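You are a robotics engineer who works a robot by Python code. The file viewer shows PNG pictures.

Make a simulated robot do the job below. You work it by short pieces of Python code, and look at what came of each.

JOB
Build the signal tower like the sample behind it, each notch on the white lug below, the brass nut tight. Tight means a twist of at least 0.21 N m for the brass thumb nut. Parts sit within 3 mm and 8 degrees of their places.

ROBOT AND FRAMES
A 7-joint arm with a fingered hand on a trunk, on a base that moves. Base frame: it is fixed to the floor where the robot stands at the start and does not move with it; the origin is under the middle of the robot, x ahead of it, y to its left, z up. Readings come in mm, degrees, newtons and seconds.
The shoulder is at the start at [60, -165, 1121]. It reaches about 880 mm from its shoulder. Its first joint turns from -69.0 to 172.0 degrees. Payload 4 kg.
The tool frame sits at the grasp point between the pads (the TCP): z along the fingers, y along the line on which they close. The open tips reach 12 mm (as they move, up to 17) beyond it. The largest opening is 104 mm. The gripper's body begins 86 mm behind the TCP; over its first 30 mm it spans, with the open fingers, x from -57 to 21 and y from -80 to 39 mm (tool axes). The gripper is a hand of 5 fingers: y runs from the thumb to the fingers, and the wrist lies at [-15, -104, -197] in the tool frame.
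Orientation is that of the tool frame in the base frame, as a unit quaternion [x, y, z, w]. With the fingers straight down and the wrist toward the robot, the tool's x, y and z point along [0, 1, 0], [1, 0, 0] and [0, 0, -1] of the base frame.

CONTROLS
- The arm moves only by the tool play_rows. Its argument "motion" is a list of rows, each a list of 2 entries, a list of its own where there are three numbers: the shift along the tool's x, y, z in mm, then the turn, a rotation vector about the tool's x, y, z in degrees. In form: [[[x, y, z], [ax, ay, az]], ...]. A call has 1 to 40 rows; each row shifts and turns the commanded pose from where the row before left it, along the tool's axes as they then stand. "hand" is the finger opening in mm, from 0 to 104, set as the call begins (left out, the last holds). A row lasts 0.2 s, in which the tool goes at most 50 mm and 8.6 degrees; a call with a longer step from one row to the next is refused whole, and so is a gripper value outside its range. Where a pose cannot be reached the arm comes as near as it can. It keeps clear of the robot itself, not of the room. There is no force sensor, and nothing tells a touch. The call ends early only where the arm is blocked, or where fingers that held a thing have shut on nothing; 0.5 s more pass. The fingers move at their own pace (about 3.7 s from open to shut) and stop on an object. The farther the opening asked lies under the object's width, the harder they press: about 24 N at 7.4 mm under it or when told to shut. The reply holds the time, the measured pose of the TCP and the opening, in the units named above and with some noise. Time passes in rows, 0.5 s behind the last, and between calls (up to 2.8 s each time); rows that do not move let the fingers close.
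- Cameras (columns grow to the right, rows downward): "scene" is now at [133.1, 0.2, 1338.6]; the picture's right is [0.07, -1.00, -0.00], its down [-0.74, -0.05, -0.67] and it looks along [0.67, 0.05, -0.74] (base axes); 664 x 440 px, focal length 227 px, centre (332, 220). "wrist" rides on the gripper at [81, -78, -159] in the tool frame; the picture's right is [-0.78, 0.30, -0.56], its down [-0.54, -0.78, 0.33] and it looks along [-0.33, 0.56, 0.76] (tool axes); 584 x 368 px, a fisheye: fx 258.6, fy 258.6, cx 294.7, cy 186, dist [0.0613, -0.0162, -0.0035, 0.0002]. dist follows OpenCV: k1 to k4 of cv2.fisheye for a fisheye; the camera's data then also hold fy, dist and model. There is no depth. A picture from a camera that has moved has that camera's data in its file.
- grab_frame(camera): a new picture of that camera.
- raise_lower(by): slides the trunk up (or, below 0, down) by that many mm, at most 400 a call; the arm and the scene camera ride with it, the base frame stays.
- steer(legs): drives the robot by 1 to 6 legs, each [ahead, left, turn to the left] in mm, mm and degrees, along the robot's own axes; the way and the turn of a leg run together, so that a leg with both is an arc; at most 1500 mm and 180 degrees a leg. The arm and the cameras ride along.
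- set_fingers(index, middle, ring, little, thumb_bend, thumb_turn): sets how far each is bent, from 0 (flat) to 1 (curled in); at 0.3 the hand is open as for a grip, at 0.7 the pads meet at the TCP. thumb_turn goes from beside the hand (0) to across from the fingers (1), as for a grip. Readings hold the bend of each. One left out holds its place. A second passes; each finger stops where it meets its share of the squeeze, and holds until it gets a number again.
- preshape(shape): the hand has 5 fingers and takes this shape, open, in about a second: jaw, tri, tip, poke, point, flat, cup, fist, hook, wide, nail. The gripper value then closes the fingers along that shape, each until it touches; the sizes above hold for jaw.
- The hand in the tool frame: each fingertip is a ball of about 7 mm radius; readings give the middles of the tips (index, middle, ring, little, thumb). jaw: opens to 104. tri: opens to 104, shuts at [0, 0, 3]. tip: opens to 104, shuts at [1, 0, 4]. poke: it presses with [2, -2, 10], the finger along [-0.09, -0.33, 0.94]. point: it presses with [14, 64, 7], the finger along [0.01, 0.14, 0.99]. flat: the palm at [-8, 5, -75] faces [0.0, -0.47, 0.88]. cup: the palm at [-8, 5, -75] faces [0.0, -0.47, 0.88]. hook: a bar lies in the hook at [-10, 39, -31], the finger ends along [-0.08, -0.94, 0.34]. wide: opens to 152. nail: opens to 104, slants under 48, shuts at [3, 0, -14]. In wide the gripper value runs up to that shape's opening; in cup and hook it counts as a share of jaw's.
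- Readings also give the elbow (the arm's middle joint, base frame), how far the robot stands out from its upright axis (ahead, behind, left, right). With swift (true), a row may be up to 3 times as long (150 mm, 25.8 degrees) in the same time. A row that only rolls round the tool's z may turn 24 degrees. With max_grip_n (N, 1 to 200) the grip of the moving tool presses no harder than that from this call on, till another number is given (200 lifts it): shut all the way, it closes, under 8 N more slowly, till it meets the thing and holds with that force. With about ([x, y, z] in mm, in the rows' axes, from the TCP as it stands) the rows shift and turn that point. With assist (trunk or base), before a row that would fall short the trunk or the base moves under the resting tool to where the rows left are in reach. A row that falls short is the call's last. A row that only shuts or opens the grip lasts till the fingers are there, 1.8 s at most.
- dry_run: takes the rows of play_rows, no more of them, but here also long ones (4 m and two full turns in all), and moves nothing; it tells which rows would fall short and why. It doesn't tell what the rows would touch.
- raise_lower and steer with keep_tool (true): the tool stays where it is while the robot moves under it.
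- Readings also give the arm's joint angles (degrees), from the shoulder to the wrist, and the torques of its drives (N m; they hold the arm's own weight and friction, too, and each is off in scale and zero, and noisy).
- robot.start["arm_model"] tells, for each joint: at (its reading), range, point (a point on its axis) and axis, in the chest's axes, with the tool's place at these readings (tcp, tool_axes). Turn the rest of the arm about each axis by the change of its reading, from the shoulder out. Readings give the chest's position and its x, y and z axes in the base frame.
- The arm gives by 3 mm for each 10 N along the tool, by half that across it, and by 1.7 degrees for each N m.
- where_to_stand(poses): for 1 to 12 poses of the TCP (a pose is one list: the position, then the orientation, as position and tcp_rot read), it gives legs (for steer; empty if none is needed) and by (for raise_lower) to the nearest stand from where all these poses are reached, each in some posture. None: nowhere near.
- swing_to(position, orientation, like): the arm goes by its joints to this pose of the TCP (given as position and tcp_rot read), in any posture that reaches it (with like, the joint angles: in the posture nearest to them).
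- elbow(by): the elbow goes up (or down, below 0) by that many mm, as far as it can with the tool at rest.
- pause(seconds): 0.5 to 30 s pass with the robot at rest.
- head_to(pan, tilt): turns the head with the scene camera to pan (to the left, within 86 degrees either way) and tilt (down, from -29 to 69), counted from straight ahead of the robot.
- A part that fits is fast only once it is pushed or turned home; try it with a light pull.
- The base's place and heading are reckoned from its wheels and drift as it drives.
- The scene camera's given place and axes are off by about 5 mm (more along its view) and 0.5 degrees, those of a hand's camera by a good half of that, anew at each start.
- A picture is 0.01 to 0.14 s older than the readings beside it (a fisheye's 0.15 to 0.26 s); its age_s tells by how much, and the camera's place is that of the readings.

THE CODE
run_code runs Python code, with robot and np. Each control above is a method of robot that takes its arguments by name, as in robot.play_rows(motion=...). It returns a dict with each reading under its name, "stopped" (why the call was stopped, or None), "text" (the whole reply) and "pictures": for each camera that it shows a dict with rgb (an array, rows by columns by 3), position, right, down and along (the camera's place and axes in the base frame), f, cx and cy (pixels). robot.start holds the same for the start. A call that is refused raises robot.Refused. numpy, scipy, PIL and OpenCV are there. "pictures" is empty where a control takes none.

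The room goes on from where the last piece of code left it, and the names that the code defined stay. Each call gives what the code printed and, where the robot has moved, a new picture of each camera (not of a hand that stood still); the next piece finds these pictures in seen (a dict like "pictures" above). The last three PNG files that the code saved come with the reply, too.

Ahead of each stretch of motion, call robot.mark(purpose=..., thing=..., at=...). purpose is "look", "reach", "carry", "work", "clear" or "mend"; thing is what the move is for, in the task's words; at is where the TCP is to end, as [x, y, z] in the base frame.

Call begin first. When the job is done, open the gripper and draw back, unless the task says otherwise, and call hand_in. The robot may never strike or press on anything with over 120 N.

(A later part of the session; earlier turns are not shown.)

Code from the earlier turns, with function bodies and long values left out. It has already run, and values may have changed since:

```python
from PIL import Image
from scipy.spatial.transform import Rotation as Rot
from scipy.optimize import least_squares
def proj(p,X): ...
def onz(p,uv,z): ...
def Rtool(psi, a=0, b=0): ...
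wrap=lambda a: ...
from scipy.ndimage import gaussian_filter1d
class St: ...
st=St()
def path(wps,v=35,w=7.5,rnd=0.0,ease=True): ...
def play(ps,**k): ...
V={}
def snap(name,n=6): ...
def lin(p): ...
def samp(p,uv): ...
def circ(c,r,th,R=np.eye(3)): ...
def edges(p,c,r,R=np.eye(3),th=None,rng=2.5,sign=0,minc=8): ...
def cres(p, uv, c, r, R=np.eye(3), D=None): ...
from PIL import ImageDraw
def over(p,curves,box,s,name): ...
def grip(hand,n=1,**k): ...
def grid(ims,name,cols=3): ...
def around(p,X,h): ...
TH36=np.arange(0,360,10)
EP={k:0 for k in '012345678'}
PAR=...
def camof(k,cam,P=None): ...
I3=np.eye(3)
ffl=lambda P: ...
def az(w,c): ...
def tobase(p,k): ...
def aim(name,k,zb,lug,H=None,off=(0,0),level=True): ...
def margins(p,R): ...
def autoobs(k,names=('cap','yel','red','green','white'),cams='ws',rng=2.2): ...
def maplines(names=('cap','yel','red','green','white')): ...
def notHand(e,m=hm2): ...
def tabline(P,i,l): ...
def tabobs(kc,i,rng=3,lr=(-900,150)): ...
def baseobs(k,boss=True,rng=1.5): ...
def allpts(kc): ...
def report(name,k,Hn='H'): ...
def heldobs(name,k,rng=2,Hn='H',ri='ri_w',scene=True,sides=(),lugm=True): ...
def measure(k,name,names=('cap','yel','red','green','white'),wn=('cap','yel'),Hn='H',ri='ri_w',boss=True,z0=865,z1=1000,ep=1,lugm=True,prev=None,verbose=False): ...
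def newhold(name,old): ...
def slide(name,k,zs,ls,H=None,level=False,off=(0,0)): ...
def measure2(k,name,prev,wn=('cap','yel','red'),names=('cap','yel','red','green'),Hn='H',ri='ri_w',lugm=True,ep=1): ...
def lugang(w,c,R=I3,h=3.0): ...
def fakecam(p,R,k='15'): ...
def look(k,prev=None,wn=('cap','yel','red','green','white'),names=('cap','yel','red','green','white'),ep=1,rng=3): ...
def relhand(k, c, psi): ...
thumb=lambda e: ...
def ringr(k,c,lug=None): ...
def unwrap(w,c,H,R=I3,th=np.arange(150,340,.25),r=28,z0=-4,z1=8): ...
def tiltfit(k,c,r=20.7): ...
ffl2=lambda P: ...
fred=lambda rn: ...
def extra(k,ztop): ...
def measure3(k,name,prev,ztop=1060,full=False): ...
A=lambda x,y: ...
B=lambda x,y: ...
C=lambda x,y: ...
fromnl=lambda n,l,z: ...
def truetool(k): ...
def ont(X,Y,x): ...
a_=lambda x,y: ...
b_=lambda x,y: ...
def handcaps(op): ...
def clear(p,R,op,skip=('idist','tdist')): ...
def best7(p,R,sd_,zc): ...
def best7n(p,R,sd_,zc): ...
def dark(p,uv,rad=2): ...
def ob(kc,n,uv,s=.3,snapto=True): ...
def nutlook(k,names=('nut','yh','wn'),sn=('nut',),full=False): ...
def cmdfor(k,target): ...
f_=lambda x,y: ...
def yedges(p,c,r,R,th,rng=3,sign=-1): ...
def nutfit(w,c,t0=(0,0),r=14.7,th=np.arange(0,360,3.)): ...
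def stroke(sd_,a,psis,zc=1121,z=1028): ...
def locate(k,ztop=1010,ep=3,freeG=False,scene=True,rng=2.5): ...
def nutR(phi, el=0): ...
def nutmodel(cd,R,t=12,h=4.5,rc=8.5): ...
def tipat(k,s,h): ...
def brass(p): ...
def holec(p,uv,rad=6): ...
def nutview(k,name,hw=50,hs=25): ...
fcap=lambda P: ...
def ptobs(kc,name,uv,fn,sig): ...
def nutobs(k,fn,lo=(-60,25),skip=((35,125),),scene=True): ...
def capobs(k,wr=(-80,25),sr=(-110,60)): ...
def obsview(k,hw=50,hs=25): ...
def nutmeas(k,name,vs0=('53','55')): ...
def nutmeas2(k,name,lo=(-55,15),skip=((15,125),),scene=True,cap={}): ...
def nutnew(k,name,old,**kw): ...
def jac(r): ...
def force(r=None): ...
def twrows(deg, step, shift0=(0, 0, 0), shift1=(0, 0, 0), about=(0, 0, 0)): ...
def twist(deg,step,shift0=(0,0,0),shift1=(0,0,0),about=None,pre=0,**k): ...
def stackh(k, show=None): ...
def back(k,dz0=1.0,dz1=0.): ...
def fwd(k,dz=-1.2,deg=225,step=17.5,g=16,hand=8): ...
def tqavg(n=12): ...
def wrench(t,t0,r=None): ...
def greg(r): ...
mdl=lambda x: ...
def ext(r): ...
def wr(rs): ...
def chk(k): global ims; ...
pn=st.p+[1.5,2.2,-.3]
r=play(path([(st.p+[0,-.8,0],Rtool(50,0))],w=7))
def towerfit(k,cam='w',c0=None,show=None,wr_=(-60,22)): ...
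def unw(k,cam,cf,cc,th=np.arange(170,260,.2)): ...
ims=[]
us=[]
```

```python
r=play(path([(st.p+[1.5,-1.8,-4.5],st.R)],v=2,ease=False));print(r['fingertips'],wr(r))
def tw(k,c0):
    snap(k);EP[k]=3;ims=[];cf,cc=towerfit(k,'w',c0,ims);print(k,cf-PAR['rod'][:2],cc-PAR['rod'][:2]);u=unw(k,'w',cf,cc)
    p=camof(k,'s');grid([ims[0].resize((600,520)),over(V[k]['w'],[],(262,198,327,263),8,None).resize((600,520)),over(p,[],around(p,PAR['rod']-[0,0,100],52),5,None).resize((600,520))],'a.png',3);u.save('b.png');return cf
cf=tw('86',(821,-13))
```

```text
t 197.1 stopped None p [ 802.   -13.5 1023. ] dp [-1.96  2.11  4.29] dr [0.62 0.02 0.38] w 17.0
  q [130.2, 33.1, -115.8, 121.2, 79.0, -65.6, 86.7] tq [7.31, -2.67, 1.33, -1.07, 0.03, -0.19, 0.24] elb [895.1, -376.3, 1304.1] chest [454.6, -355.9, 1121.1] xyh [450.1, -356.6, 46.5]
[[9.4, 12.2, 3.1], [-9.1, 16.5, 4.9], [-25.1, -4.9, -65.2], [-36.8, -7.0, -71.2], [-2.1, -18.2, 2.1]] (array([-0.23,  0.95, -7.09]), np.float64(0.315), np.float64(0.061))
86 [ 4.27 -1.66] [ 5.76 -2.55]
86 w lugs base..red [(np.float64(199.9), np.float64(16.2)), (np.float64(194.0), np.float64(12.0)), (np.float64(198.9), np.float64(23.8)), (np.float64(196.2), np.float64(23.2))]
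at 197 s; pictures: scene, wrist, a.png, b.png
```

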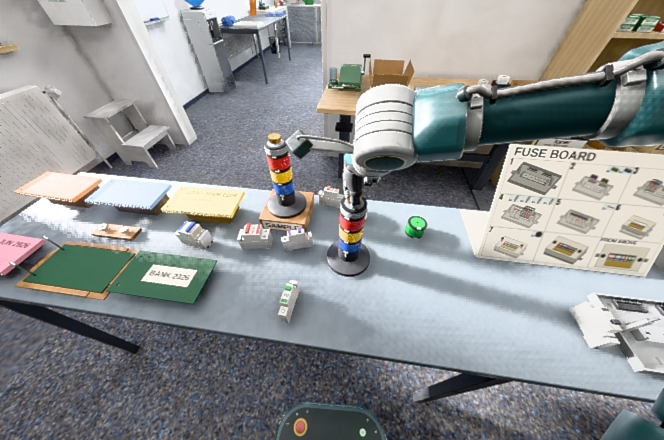

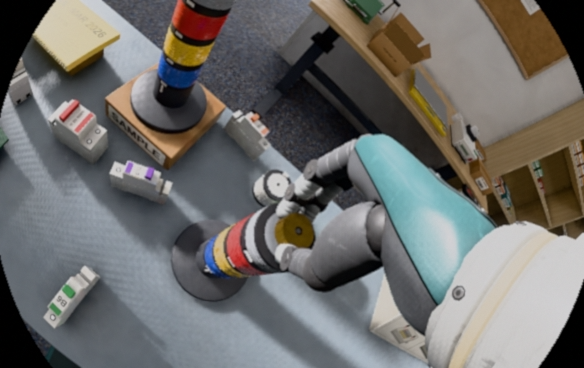

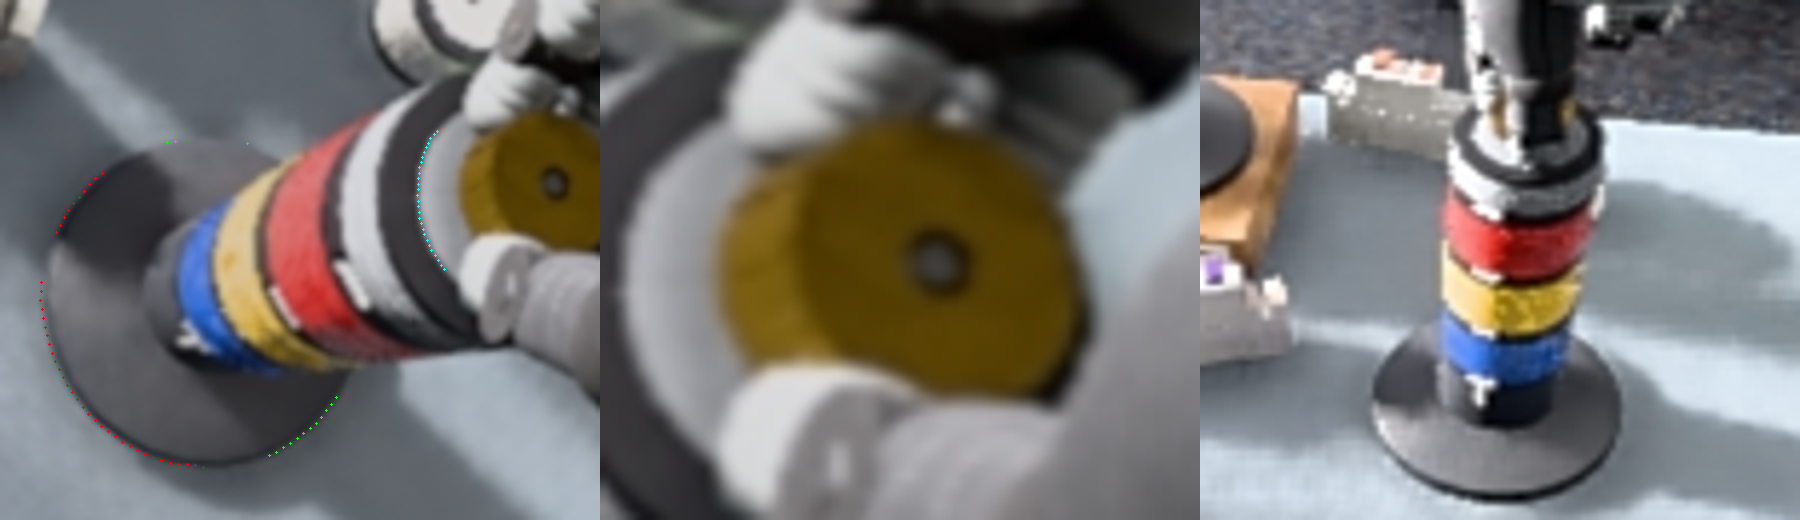

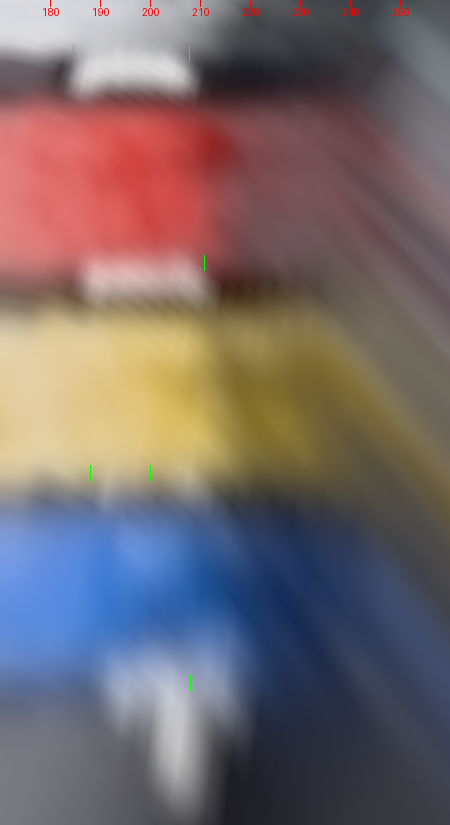

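```python
def nutunw(k,th=np.arange(-100,100,.5)):
    w=camof(k,'w');tp,tR=truetool(k)
    a=lin(w);y0=(a[...,0]-a[...,2]);u=np.array([296.,229.])
    for it in range(4):
        x,y=int(round(u[0])),int(round(u[1]));Y,X=np.mgrid[y-7:y+8,x-7:x+8];b=y0[y-7:y+8,x-7:x+8];wt=np.clip(np.percentile(b,70)*.7-b,0,None);u=np.array([(wt*X).sum(),(wt*Y).sum()])/wt.sum()
    c=onz(w,u,1025.3);a0=az(w,c)+180
    uv=np.array([proj(w,circ(c,r,th+a0,I3)) for r in np.arange(4,14,.125)]+[proj(w,circ(c-[0,0,z],14,th+a0,I3)) for z in np.arange(0,12,.125)]);g=samp(w,uv)[...,:2].sum(2)
    g=np.log(g+5);g=g-gaussian_filter1d(g,14,axis=1);im=Image.fromarray(np.clip(128+g*1500,0,255).astype(np.uint8)).convert('RGB');ImageDraw.Draw(im).text((3,3),'%s az %.1f'%(k,a0),fill='red');return im.resize((800,352)),g,a0
grid([nutunw(k)[0] for k in ('81','82','83','84','85','86')],'a.png',2)
```

```text
at 197 s; pictures: a.png
```

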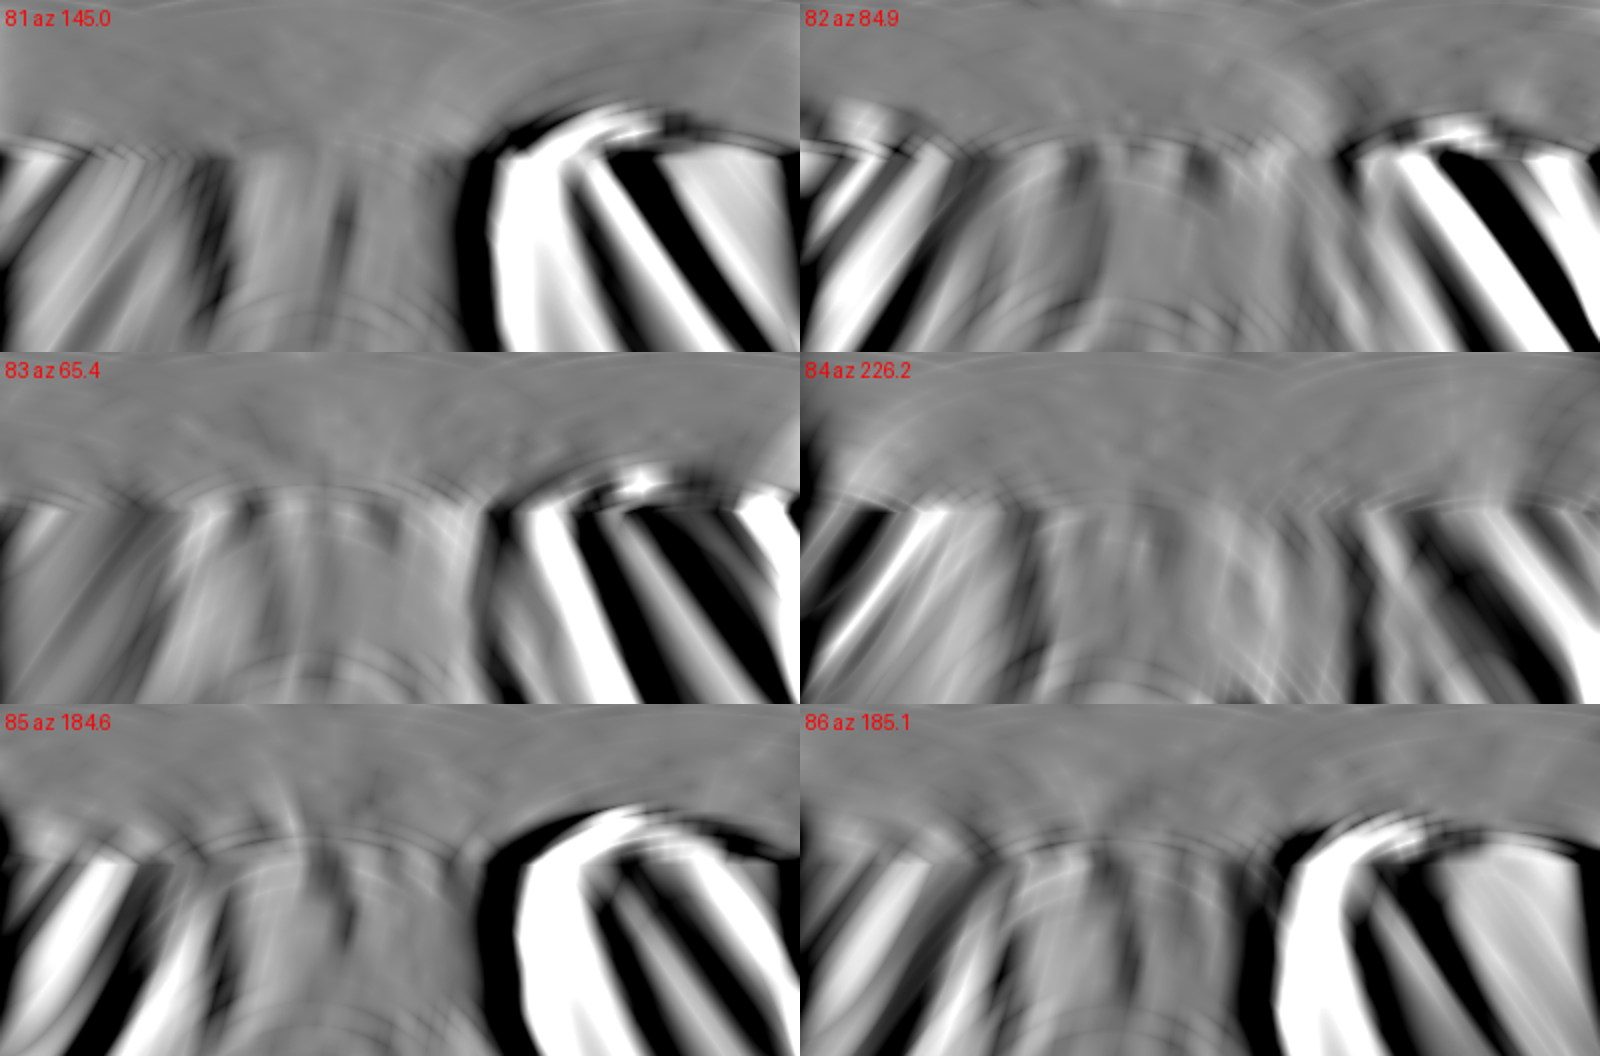

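```python
r=play([(st.p+[0,-.2,-2],st.R),(st.p+[0,-.2,-2],Rtool(47,0)),(st.p+[0,-.2,-2],Rtool(43.5,0)),(st.p+[0,-.2,-2],Rtool(40,0))]);print(r['fingertips'],wr(r))
cf=tw('87',cf);grid([nutunw(k)[0] for k in ('86','87')],'c.png',1)
```

```text
t 199.1 stopped stopped in row 4: the held thing left the tool; the commanded pose is now the measured one p [ 808.9  -10.4 1024.6] dp [4.94 5.41 7.89] dr [ 0.83 -0.39 -0.41] w 1.3
  q [131.5, 29.3, -116.7, 119.8, 79.9, -70.9, 97.4] tq [8.78, -2.68, 3.17, 0.2, 0.74, 0.28, 0.01] elb [883.9, -359.3, 1316.2] chest [455.3, -353.6, 1121.3] xyh [450.1, -356.6, 46.4]
time: 199.1
position: [808.9, -10.4, 1024.6]
tcp_rot: [0.426, 0.905, 0.008, 0.0]
width: 1.3
shape: tri
bend: [0.72, 0.73, 1.0, 1.0, 0.71, 0.95]
fingertips: [[6.6, -0.3, 2.6], [-8.6, -1.0, 0.1], [-25.9, -4.2, -64.4], [-36.8, -7.0, -71.2], [14.5, 2.0, -2.8]]
joint angles: [131.5, 29.3, -116.7, 119.8, 79.9, -70.9, 97.4]
joint torques: [8.78, -2.68, 3.17, 0.2, 0.74, 0.28, 0.01]
elbow: [883.9, -359.3, 1316.2]
joints allow a turn about the tool's z of: [120.0, -240.0]
trunk travel left (down, up): [-616.0, 294.0]
robot x, y, heading: [450.1, -356.6, 46.4]
stands out: [537.0, 240.0, 240.0, 392.0]
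chest position: [455.3, -353.6, 1121.3]
chest axes: [[0.689, 0.7247, -0.0033], [-0.7247, 0.689, 0.0022], [0.0039, 0.0009, 1.0]]
head pan, tilt: [3.7, 47.6]
stopped in row 4: the held thing left the tool; the commanded pose is now the measured one
[[6.6, -0.3, 2.6], [-8.6, -1.0, 0.1], [-25.9, -4.2, -64.4], [-36.8, -7.0, -71.2], [14.5, 2.0, -2.8]] (array([-5.18, -3.04, -2.59]), np.float64(0.072), np.float64(0.061))
87 [ 5.99 -3.54] [-1.76 -9.23]
87 w lugs base..red [(np.float64(202.2), np.float64(8.0)), (np.float64(190.8), np.float64(23.2)), (np.float64(188.5), np.float64(7.8)), (np.float64(193.7), np.float64(23.8))]
at 199 s; pictures: scene, wrist, a.png, b.png, c.png
```

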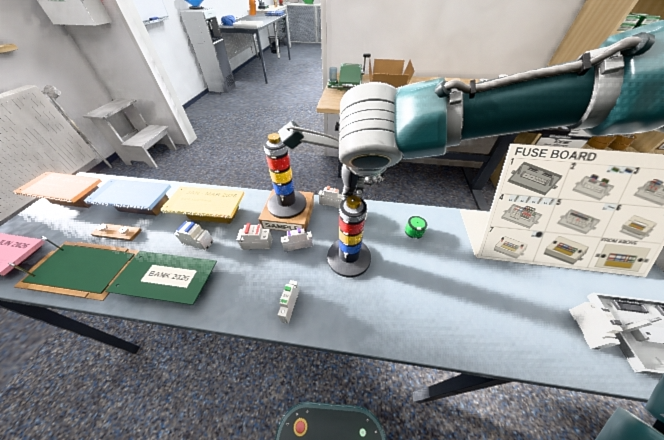

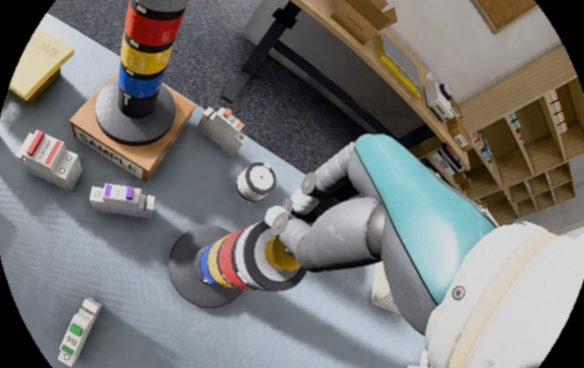

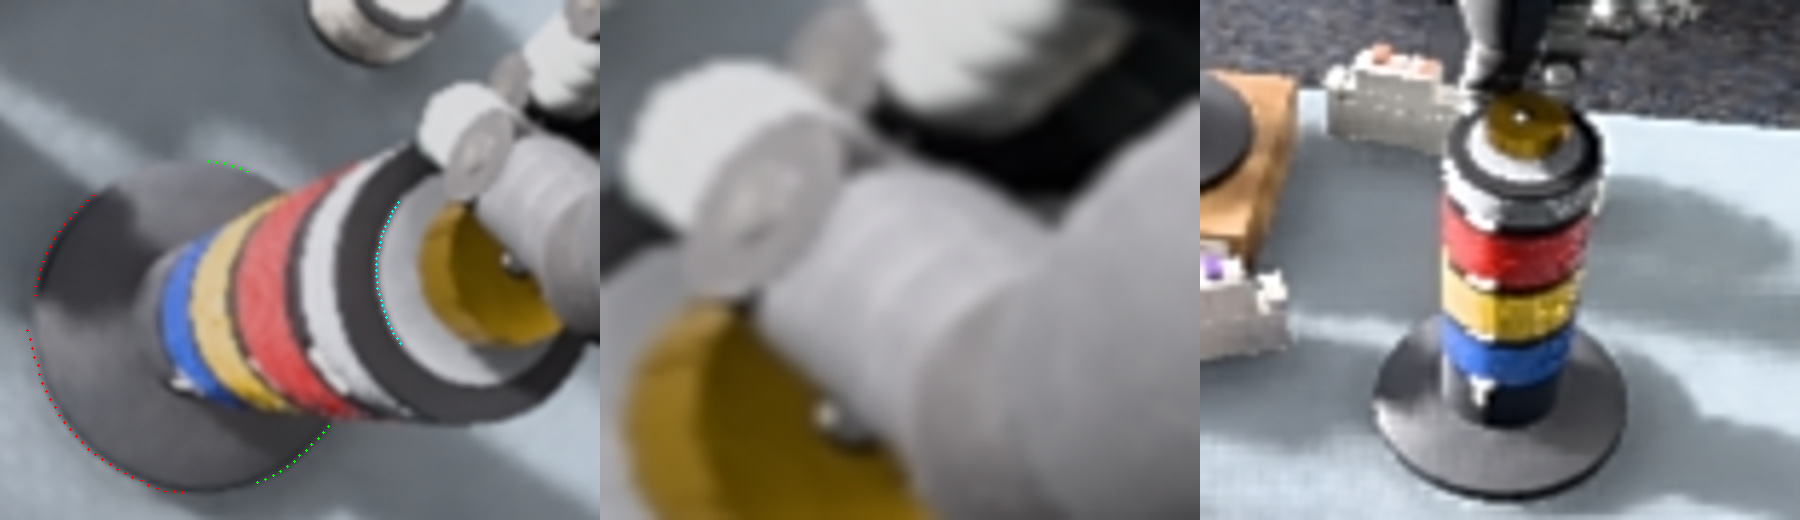

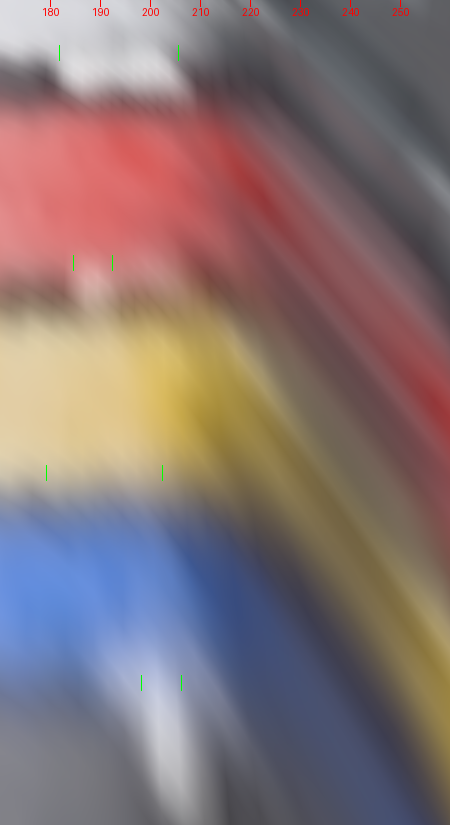

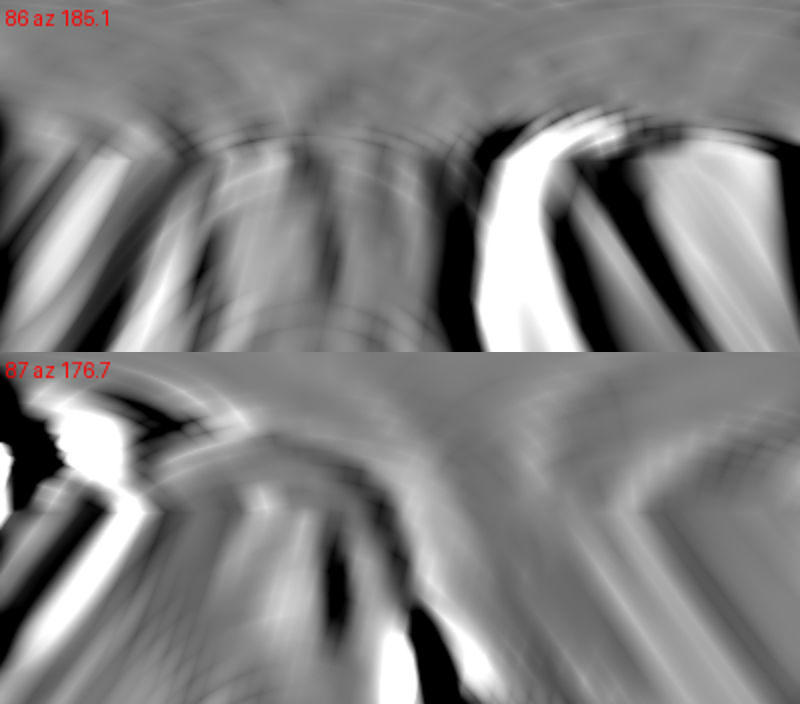

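```python
st.p=np.array(st.r['position'],float);st.R=Rot.from_quat(st.r['tcp_rot']).as_matrix()
yv=np.r_[st.R[:2,1],0];p0=st.p.copy()
robot.mark(purpose='mend',thing='signal tower',at=list(map(float,p0+yv*13+[0,0,20])))
ps=[(p0+yv*a+[0,0,b],st.R) for a,b in ((2,.2),(4,.4),(6,.6),(8,.8),(10,1.2),(12.5,3),(13.5,10),(13,20))]
r=play(ps);print(r['fingertips'],wr(r))
snap('88');EP['88']=3;ims=[];cf,cc=towerfit('88','w',cf,ims);print(cf-PAR['rod'][:2],cc-PAR['rod'][:2])
p=camof('88','s');grid([ims[0],over(p,[],around(p,PAR['rod']-[0,0,90],52),5,None)],'a.png',2)
```

```text
t 201.6 stopped None p [ 814.6   -4.  1042.2] dp [-4.32 -1.88 -2.4 ] dr [-0.26 -0.01  0.26] w 0.1
  q [131.9, 29.4, -115.3, 116.5, 82.5, -71.6, 93.3] tq [10.21, -2.14, 3.91, -2.74, -0.56, -0.16, -0.04] elb [882.9, -361.6, 1317.1] chest [454.3, -354.3, 1120.7] xyh [450.0, -356.6, 46.5]
[[5.4, -3.6, 2.2], [-9.4, -1.9, 2.0], [-25.1, -4.5, -67.0], [-37.5, -3.6, -71.3], [14.9, -0.3, -1.8]] (array([-0.62, -0.71,  1.07]), np.float64(-0.024), np.float64(0.061))
[ 3.99 -2.98] [ 4.9  -3.59]
at 202 s; pictures: scene, wrist, a.png
```

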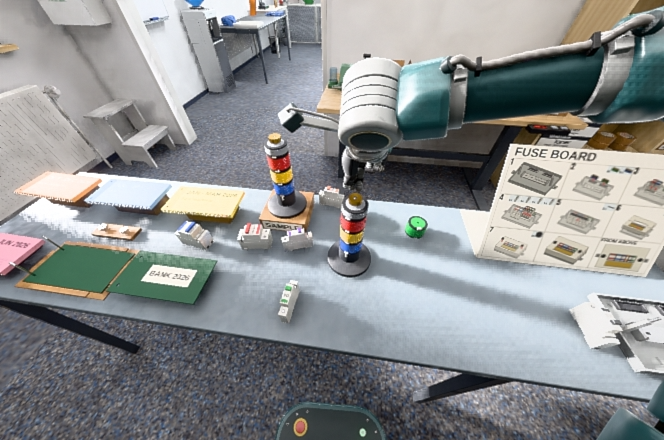

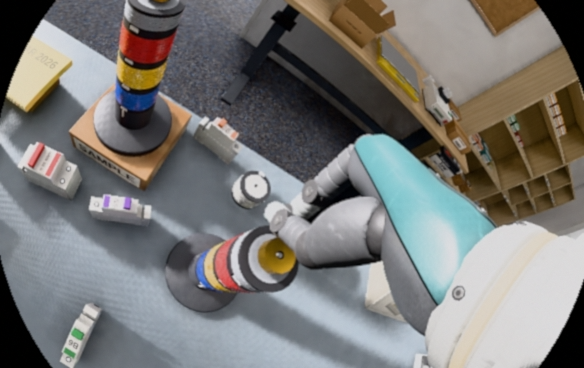

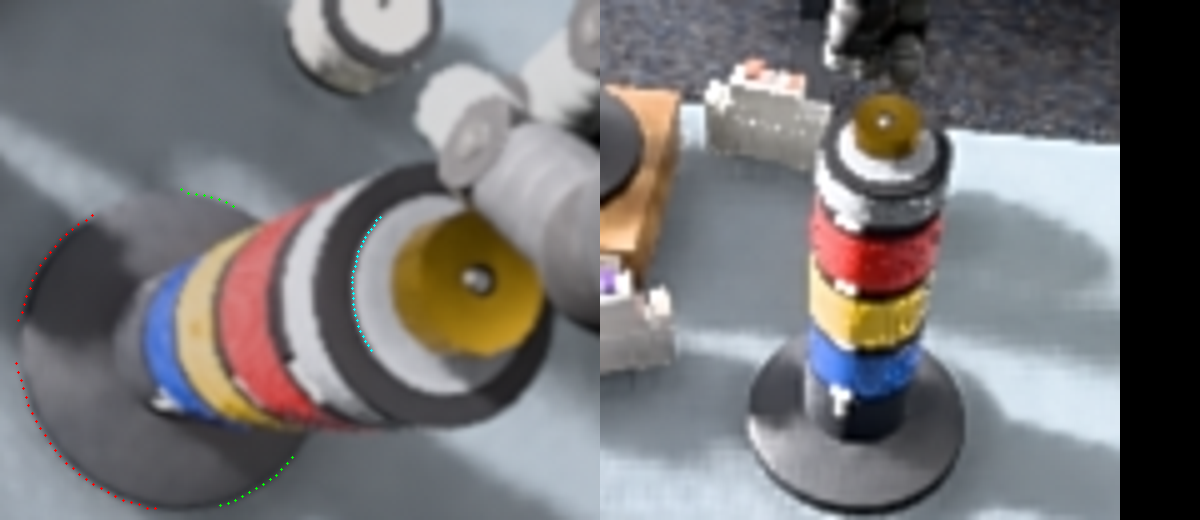

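```python
def nutunw(k,cc,th=np.arange(-100,100,.5)):
    w=camof(k,'w');c=np.r_[cc,1025.3]
    a=lin(w);y0=(a[...,0]-a[...,2]);u=proj(w,c)
    for it in range(4):
        x,y=int(round(u[0])),int(round(u[1]));Y,X=np.mgrid[y-6:y+7,x-6:x+7];b=y0[y-6:y+7,x-6:x+7];wt=np.clip(np.percentile(b,70)*.7-b,0,None);u=np.array([(wt*X).sum(),(wt*Y).sum()])/wt.sum()
    c=onz(w,u,1025.3);a0=round(az(w,c)+180)
    uv=np.array([proj(w,circ(c,r,th+a0,I3)) for r in np.arange(8,14,.125)]+[proj(w,circ(c-[0,0,z],14,th+a0,I3)) for z in np.arange(0,12,.125)]);g=samp(w,uv)[...,:2].sum(2)
    g=np.log(g+5);g=g-gaussian_filter1d(g,14,axis=1);im=Image.fromarray(np.clip(128+g*1500,0,255).astype(np.uint8)).convert('RGB').resize((800,288));d=ImageDraw.Draw(im);d.text((3,23),k,fill='red')
    for t in range(int((a0-100)/10+1)*10,a0+100,10): x=(t-a0+100)*4;d.line((x,0,x,6),fill='red');d.text((x-8,6),str(t),fill='red')
    return im
R0_=PAR['rod'][:2]
grid([nutunw(k,R0_+c) for k,c in (('84',(1.66,3.92)),('85',(6.71,-1.5)),('86',(5.76,-2.55)),('88',(4.9,-3.59)))],'a.png',2)
w=camof('88','w');s=camof('88','s')
grid([over(w,[],around(w,np.r_[cc,1020],30),10,None),over(s,[],around(s,np.r_[cc,1020],15),20,None),over(s,[],around(s,PAR['sn']-[0,0,5],15),20,None)],'b.png',3)
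cs,ccs=towerfit('88','s',cf,wr_=(-100,100));print(cs-R0_,ccs-R0_)
c0s,cc0s=towerfit('55','s',R0_,wr_=(-80,80));print(c0s-R0_,cc0s-R0_)
grid([unw('88','w',cf,cc),unw('88','s',cs,ccs),unw('55','s',c0s,cc0s)],'c.png',3)
```

```text
[ 4.23 -3.11] [ 4.18 -4.1 ]
[0.18 0.64] [-0.18 -0.03]
88 w lugs base..red [(np.float64(201.7), np.float64(8.6)), (np.float64(188.1), np.float64(7.4)), (np.float64(196.5), np.float64(21.4)), (np.float64(193.5), np.float64(23.4))]
88 s lugs base..red [(np.float64(201.4), np.float64(23.2)), (np.float64(202.6), np.float64(20.4)), (np.float64(196.8), np.float64(21.2)), (np.float64(193.6), np.float64(24.8))]
55 s lugs base..red [(np.float64(219.5), np.float64(18.2)), (np.float64(189.3), np.float64(16.2)), (np.float64(217.9), np.float64(22.6)), (np.float64(222.8), np.float64(22.0))]
at 202 s; pictures: a.png, b.png, c.png
```

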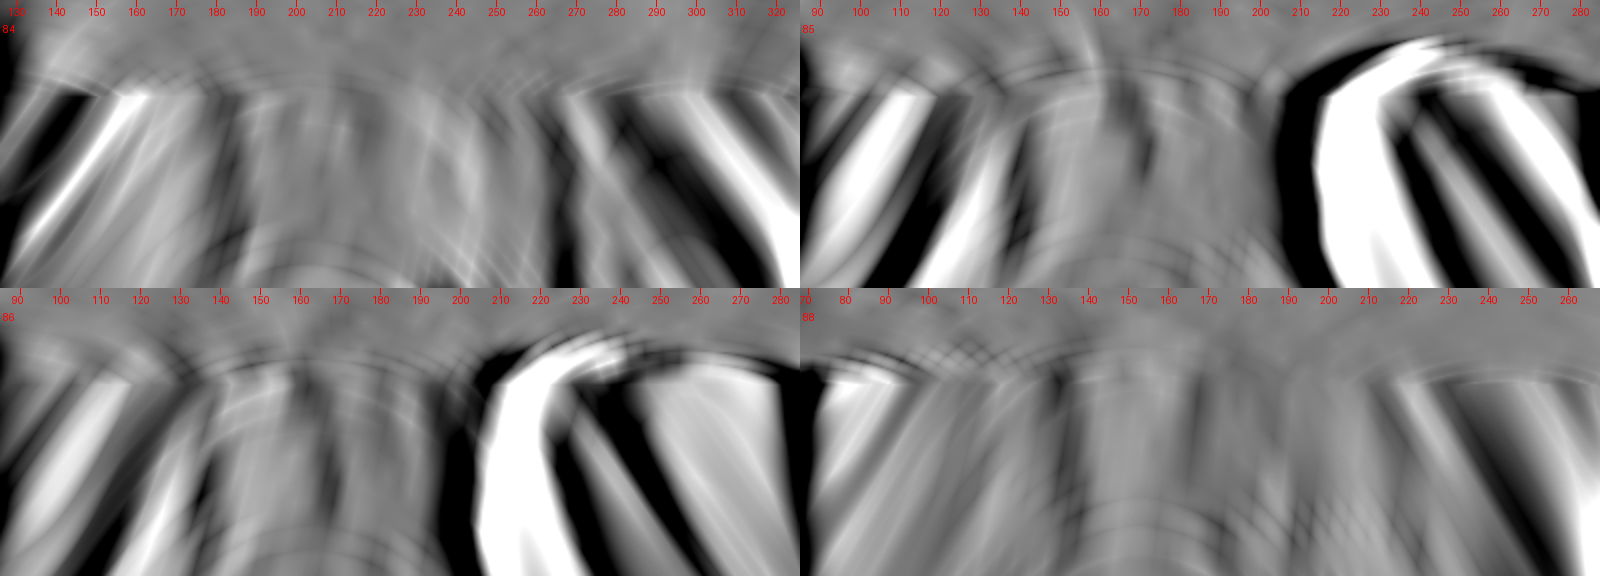

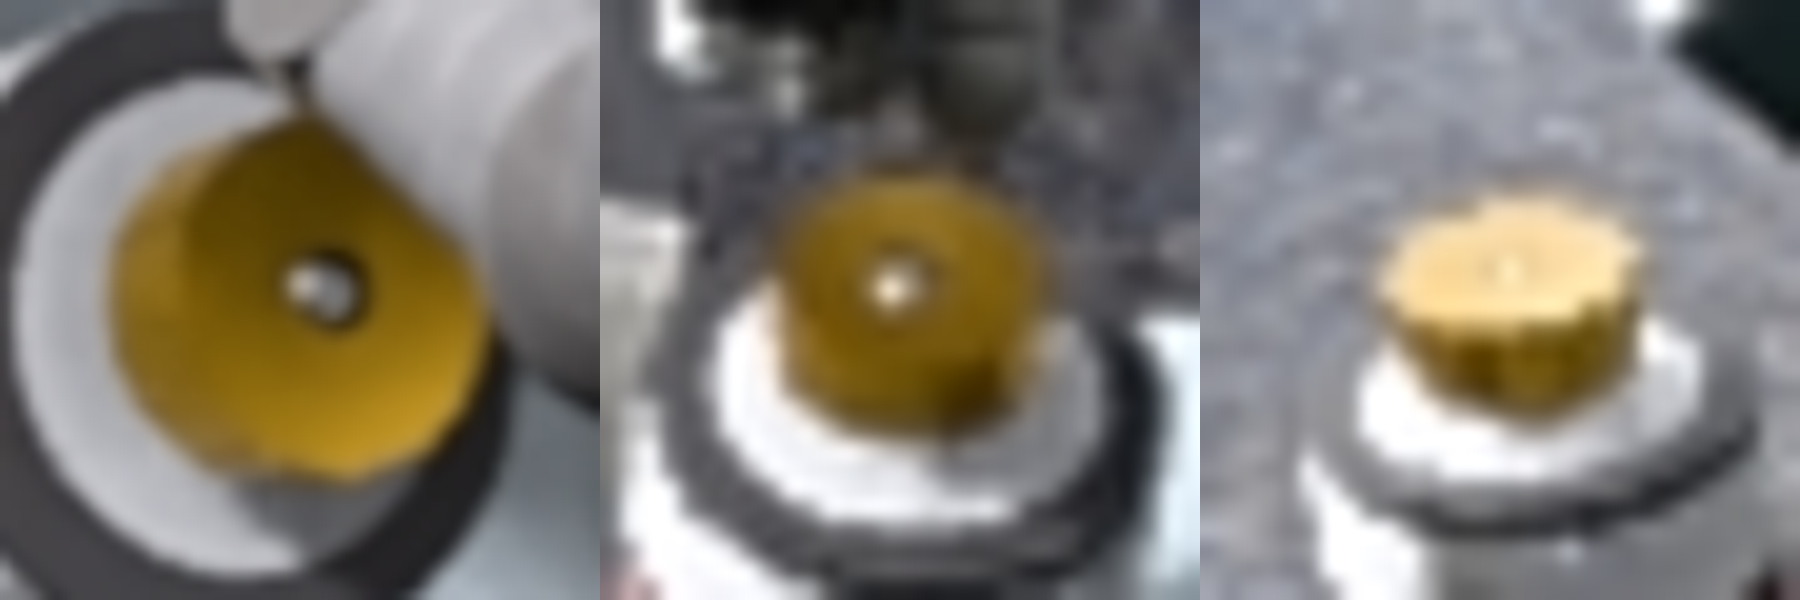

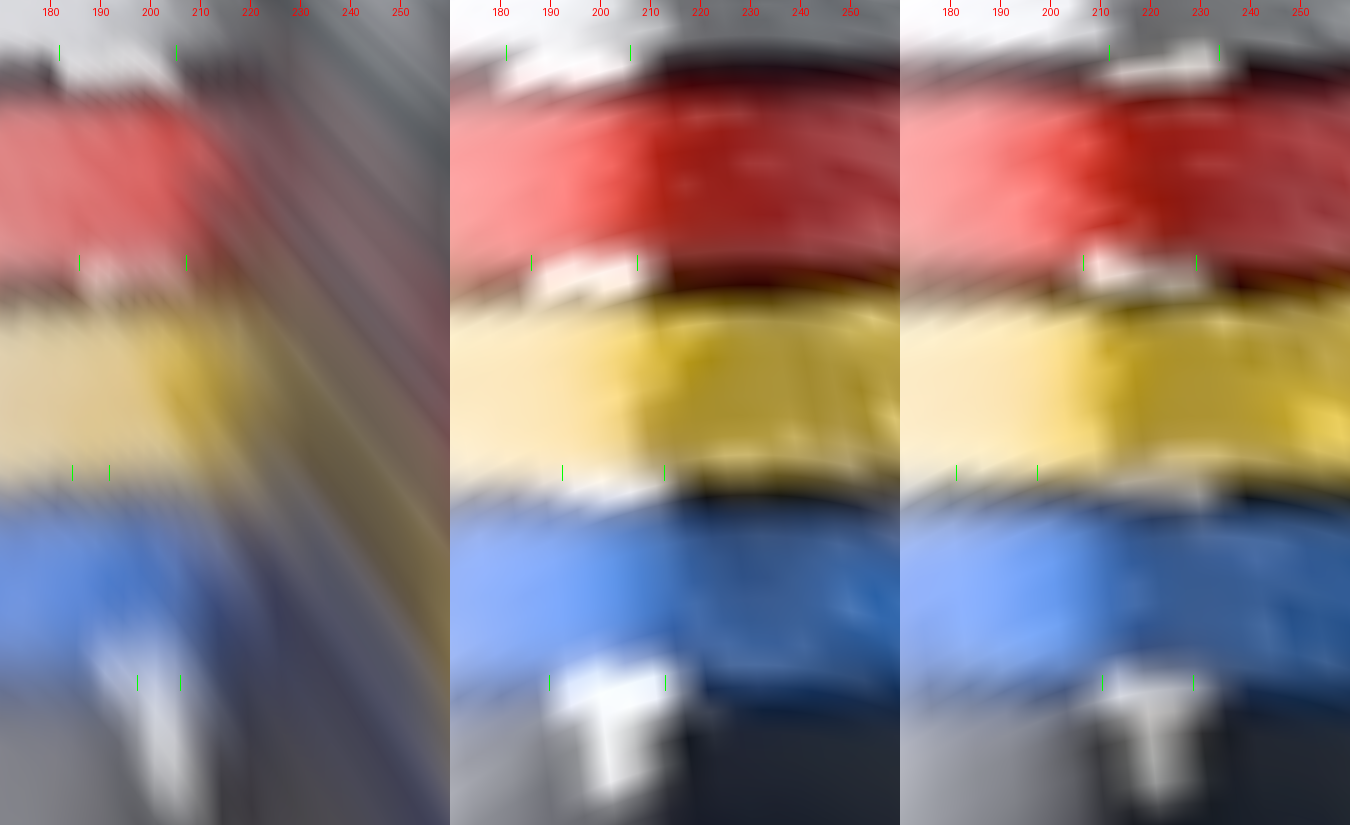

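```python
ct=(cf+cc)/2;pc=cmdfor('88',np.r_[ct,1000.5]);print(pc,tobase(np.r_[ct,1000.5],'88'))
pc=(pc+tobase(np.r_[ct,1000.5],'88')+[1.5,-.5,0])/2
robot.mark(purpose='mend',thing='signal tower',at=list(map(float,pc)))
r=play(path([(np.r_[pc[:2],1043],Rtool(60,0))],w=2.5),hand=72);print(r['fingertips'])
if r['width']>60:
    r=play(path([(pc,Rtool(60,0))],v=10));print(r['fingertips'],wr(r))
snap('89');EP['89']=3;w=camof('89','w');tp,tR=truetool('89');ims=[];cf,cc=towerfit('89','w',cf,ims,wr_=(-45,45));print(cf-R0_,cc-R0_,tR.T@(np.r_[cc,1009.4]-tp))
p=camof('89','s');grid([ims[0],over(p,[],around(p,PAR['rod']-[0,0,90],52),5,None)],'a.png',2)
```

```text
[ 809.32  -17.64 1002.67] [ 804.05  -18.76 1000.5 ]
t 203.9 stopped None p [ 804.9  -19.1 1042.2] dp [-2.54 -0.65 -0.8 ] dr [ 0.11 -0.03 -0.02] w 70.1
  q [130.8, 37.6, -113.7, 120.8, 82.9, -62.2, 72.7] tq [9.73, -2.82, 3.71, -2.2, -0.46, 0.24, 0.03] elb [902.7, -401.6, 1297.1] chest [454.5, -354.7, 1120.7] xyh [450.1, -356.5, 46.5]
[[9.1, 43.1, 4.1], [-9.2, 43.6, 3.3], [-25.0, -7.0, -56.1], [-35.3, -8.3, -61.7], [-0.2, -44.9, 3.1]]
t 205.4 stopped None p [804.3 -21.3 999.8] dp [-3.14 -2.85 -1.79] dr [-0.14 -0.08  0.09] w 70.1
  q [127.4, 36.9, -117.0, 123.2, 76.0, -59.7, 77.6] tq [10.11, -2.25, 3.57, -1.63, -0.59, 0.21, 0.05] elb [912.4, -388.9, 1287.0] chest [454.6, -354.6, 1120.5] xyh [450.1, -356.5, 46.5]
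[[9.1, 43.1, 4.1], [-9.2, 43.6, 3.3], [-25.0, -7.0, -56.1], [-35.3, -8.3, -61.7], [-0.2, -44.9, 3.1]] (array([-0.16,  0.42, -0.26]), np.float64(0.006), np.float64(0.06))
[ 4.33 -2.17] [ 5.2  -4.08] [-0.38  0.47 -8.61]
at 205 s; pictures: scene, wrist, a.png
```

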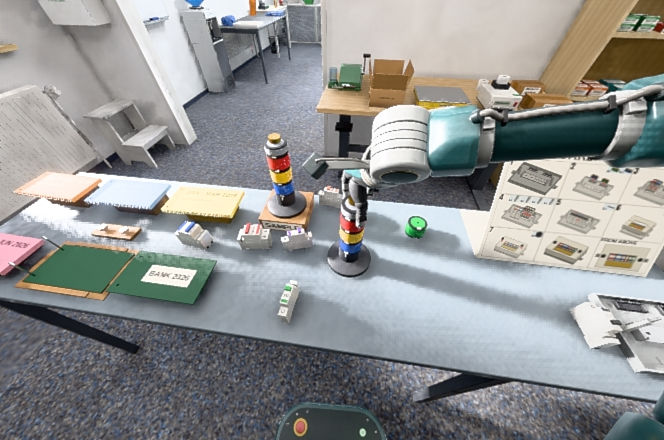

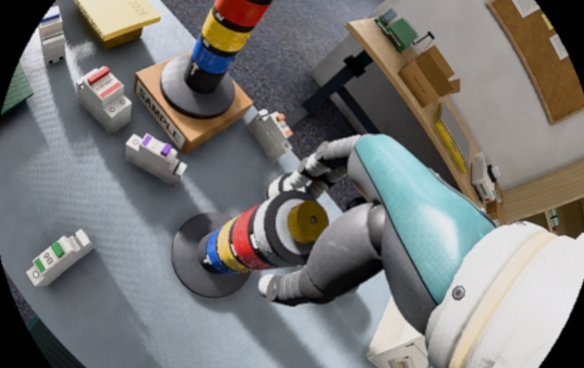

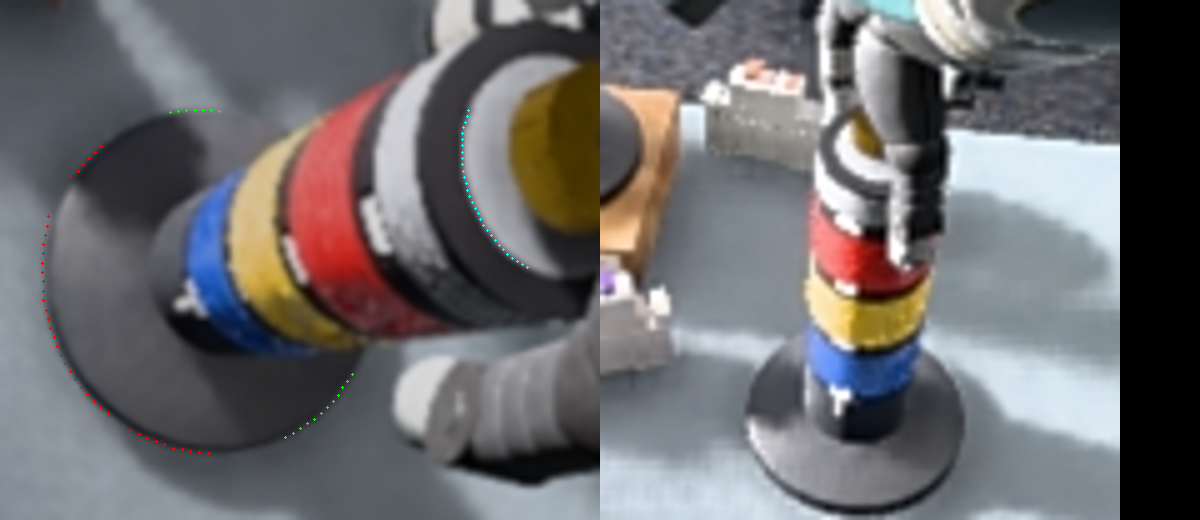

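```python
U={'89':unw('89','w',cf,cc)};N={'89':nutunw('89',cc)}
r=grip(38,n=1,max_grip_n=20);print(wr(r))
r=play(path([(st.p,Rtool(74,0))],w=3.5));print(r['fingertips'],wr(r))
def tw(k,prev):
    global cf,cc
    snap(k);EP[k]=3;ims=[];cf,cc=towerfit(k,'w',cf,ims,wr_=(-45,25));tp,tR=truetool(k);print(k,cf-R0_,cc-R0_,'in tool',tR.T@(np.r_[cc,1009.4]-tp));U[k]=unw(k,'w',cf,cc);N[k]=nutunw(k,cc)
    p=camof(k,'s');grid([over(V[k]['w'],[],(165,170,345,300),4,None),over(p,[],around(p,PAR['rod']-[0,0,100],52),5,None)],'a.png',2);grid([U[j] for j in prev+[k]],'b.png',len(prev)+1);grid([N[j] for j in prev+[k]],'c.png',1)
tw('90',['89'])
```

```text
89 w lugs base..red [(np.float64(202.9), np.float64(24.2)), (np.float64(198.8), np.float64(20.0)), (np.float64(197.5), np.float64(23.0)), (np.float64(194.2), np.float64(22.0))]
t 206.7 stopped None p [804.5 -21.  999.3] dp [-2.94 -2.55 -2.29] dr [-0.14 -0.08  0.09] w 46.4
  q [127.4, 36.9, -117.0, 123.2, 75.8, -59.7, 77.6] tq [10.08, -2.38, 3.76, -2.23, -0.49, 0.04, -0.07] elb [907.5, -387.5, 1286.8] chest [454.5, -354.4, 1120.5] xyh [450.1, -356.5, 46.5]
[[9.5, 32.0, 4.9], [-9.5, 32.3, 2.1], [-25.1, -6.7, -61.0], [-36.7, -6.7, -66.5], [0.2, -31.0, 2.8]]
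(array([ 0.17, -0.61,  0.65]), np.float64(-0.064), np.float64(0.061))
t 208.4 stopped None p [804.1 -21.  999.5] dp [-3.34 -2.55 -2.09] dr [-0.    0.   -0.55] w 45.3
  q [125.5, 41.0, -115.9, 122.2, 79.3, -52.9, 60.1] tq [9.93, -3.04, 3.55, -0.07, -0.14, 0.46, -0.36] elb [917.5, -405.3, 1267.9] chest [455.4, -354.6, 1121.1] xyh [450.1, -356.5, 46.5]
[[8.1, 31.1, 3.5], [-10.0, 30.4, 3.9], [-24.3, -4.6, -65.2], [-37.1, -6.7, -69.7], [4.6, -30.8, 2.8]] (array([-1.21, -2.3 , -0.33]), np.float64(-0.464), np.float64(0.062))
90 [ 3.49 -2.62] [ 5.1  -2.87] in tool [-1.66  1.57 -8.22]
90 w lugs base..red [(np.float64(207.3), np.float64(15.4)), (np.float64(200.3), np.float64(22.2)), (np.float64(197.6), np.float64(23.2)), (np.float64(241.8), np.float64(16.4))]
at 208 s; pictures: scene, wrist, a.png, b.png, c.png
```

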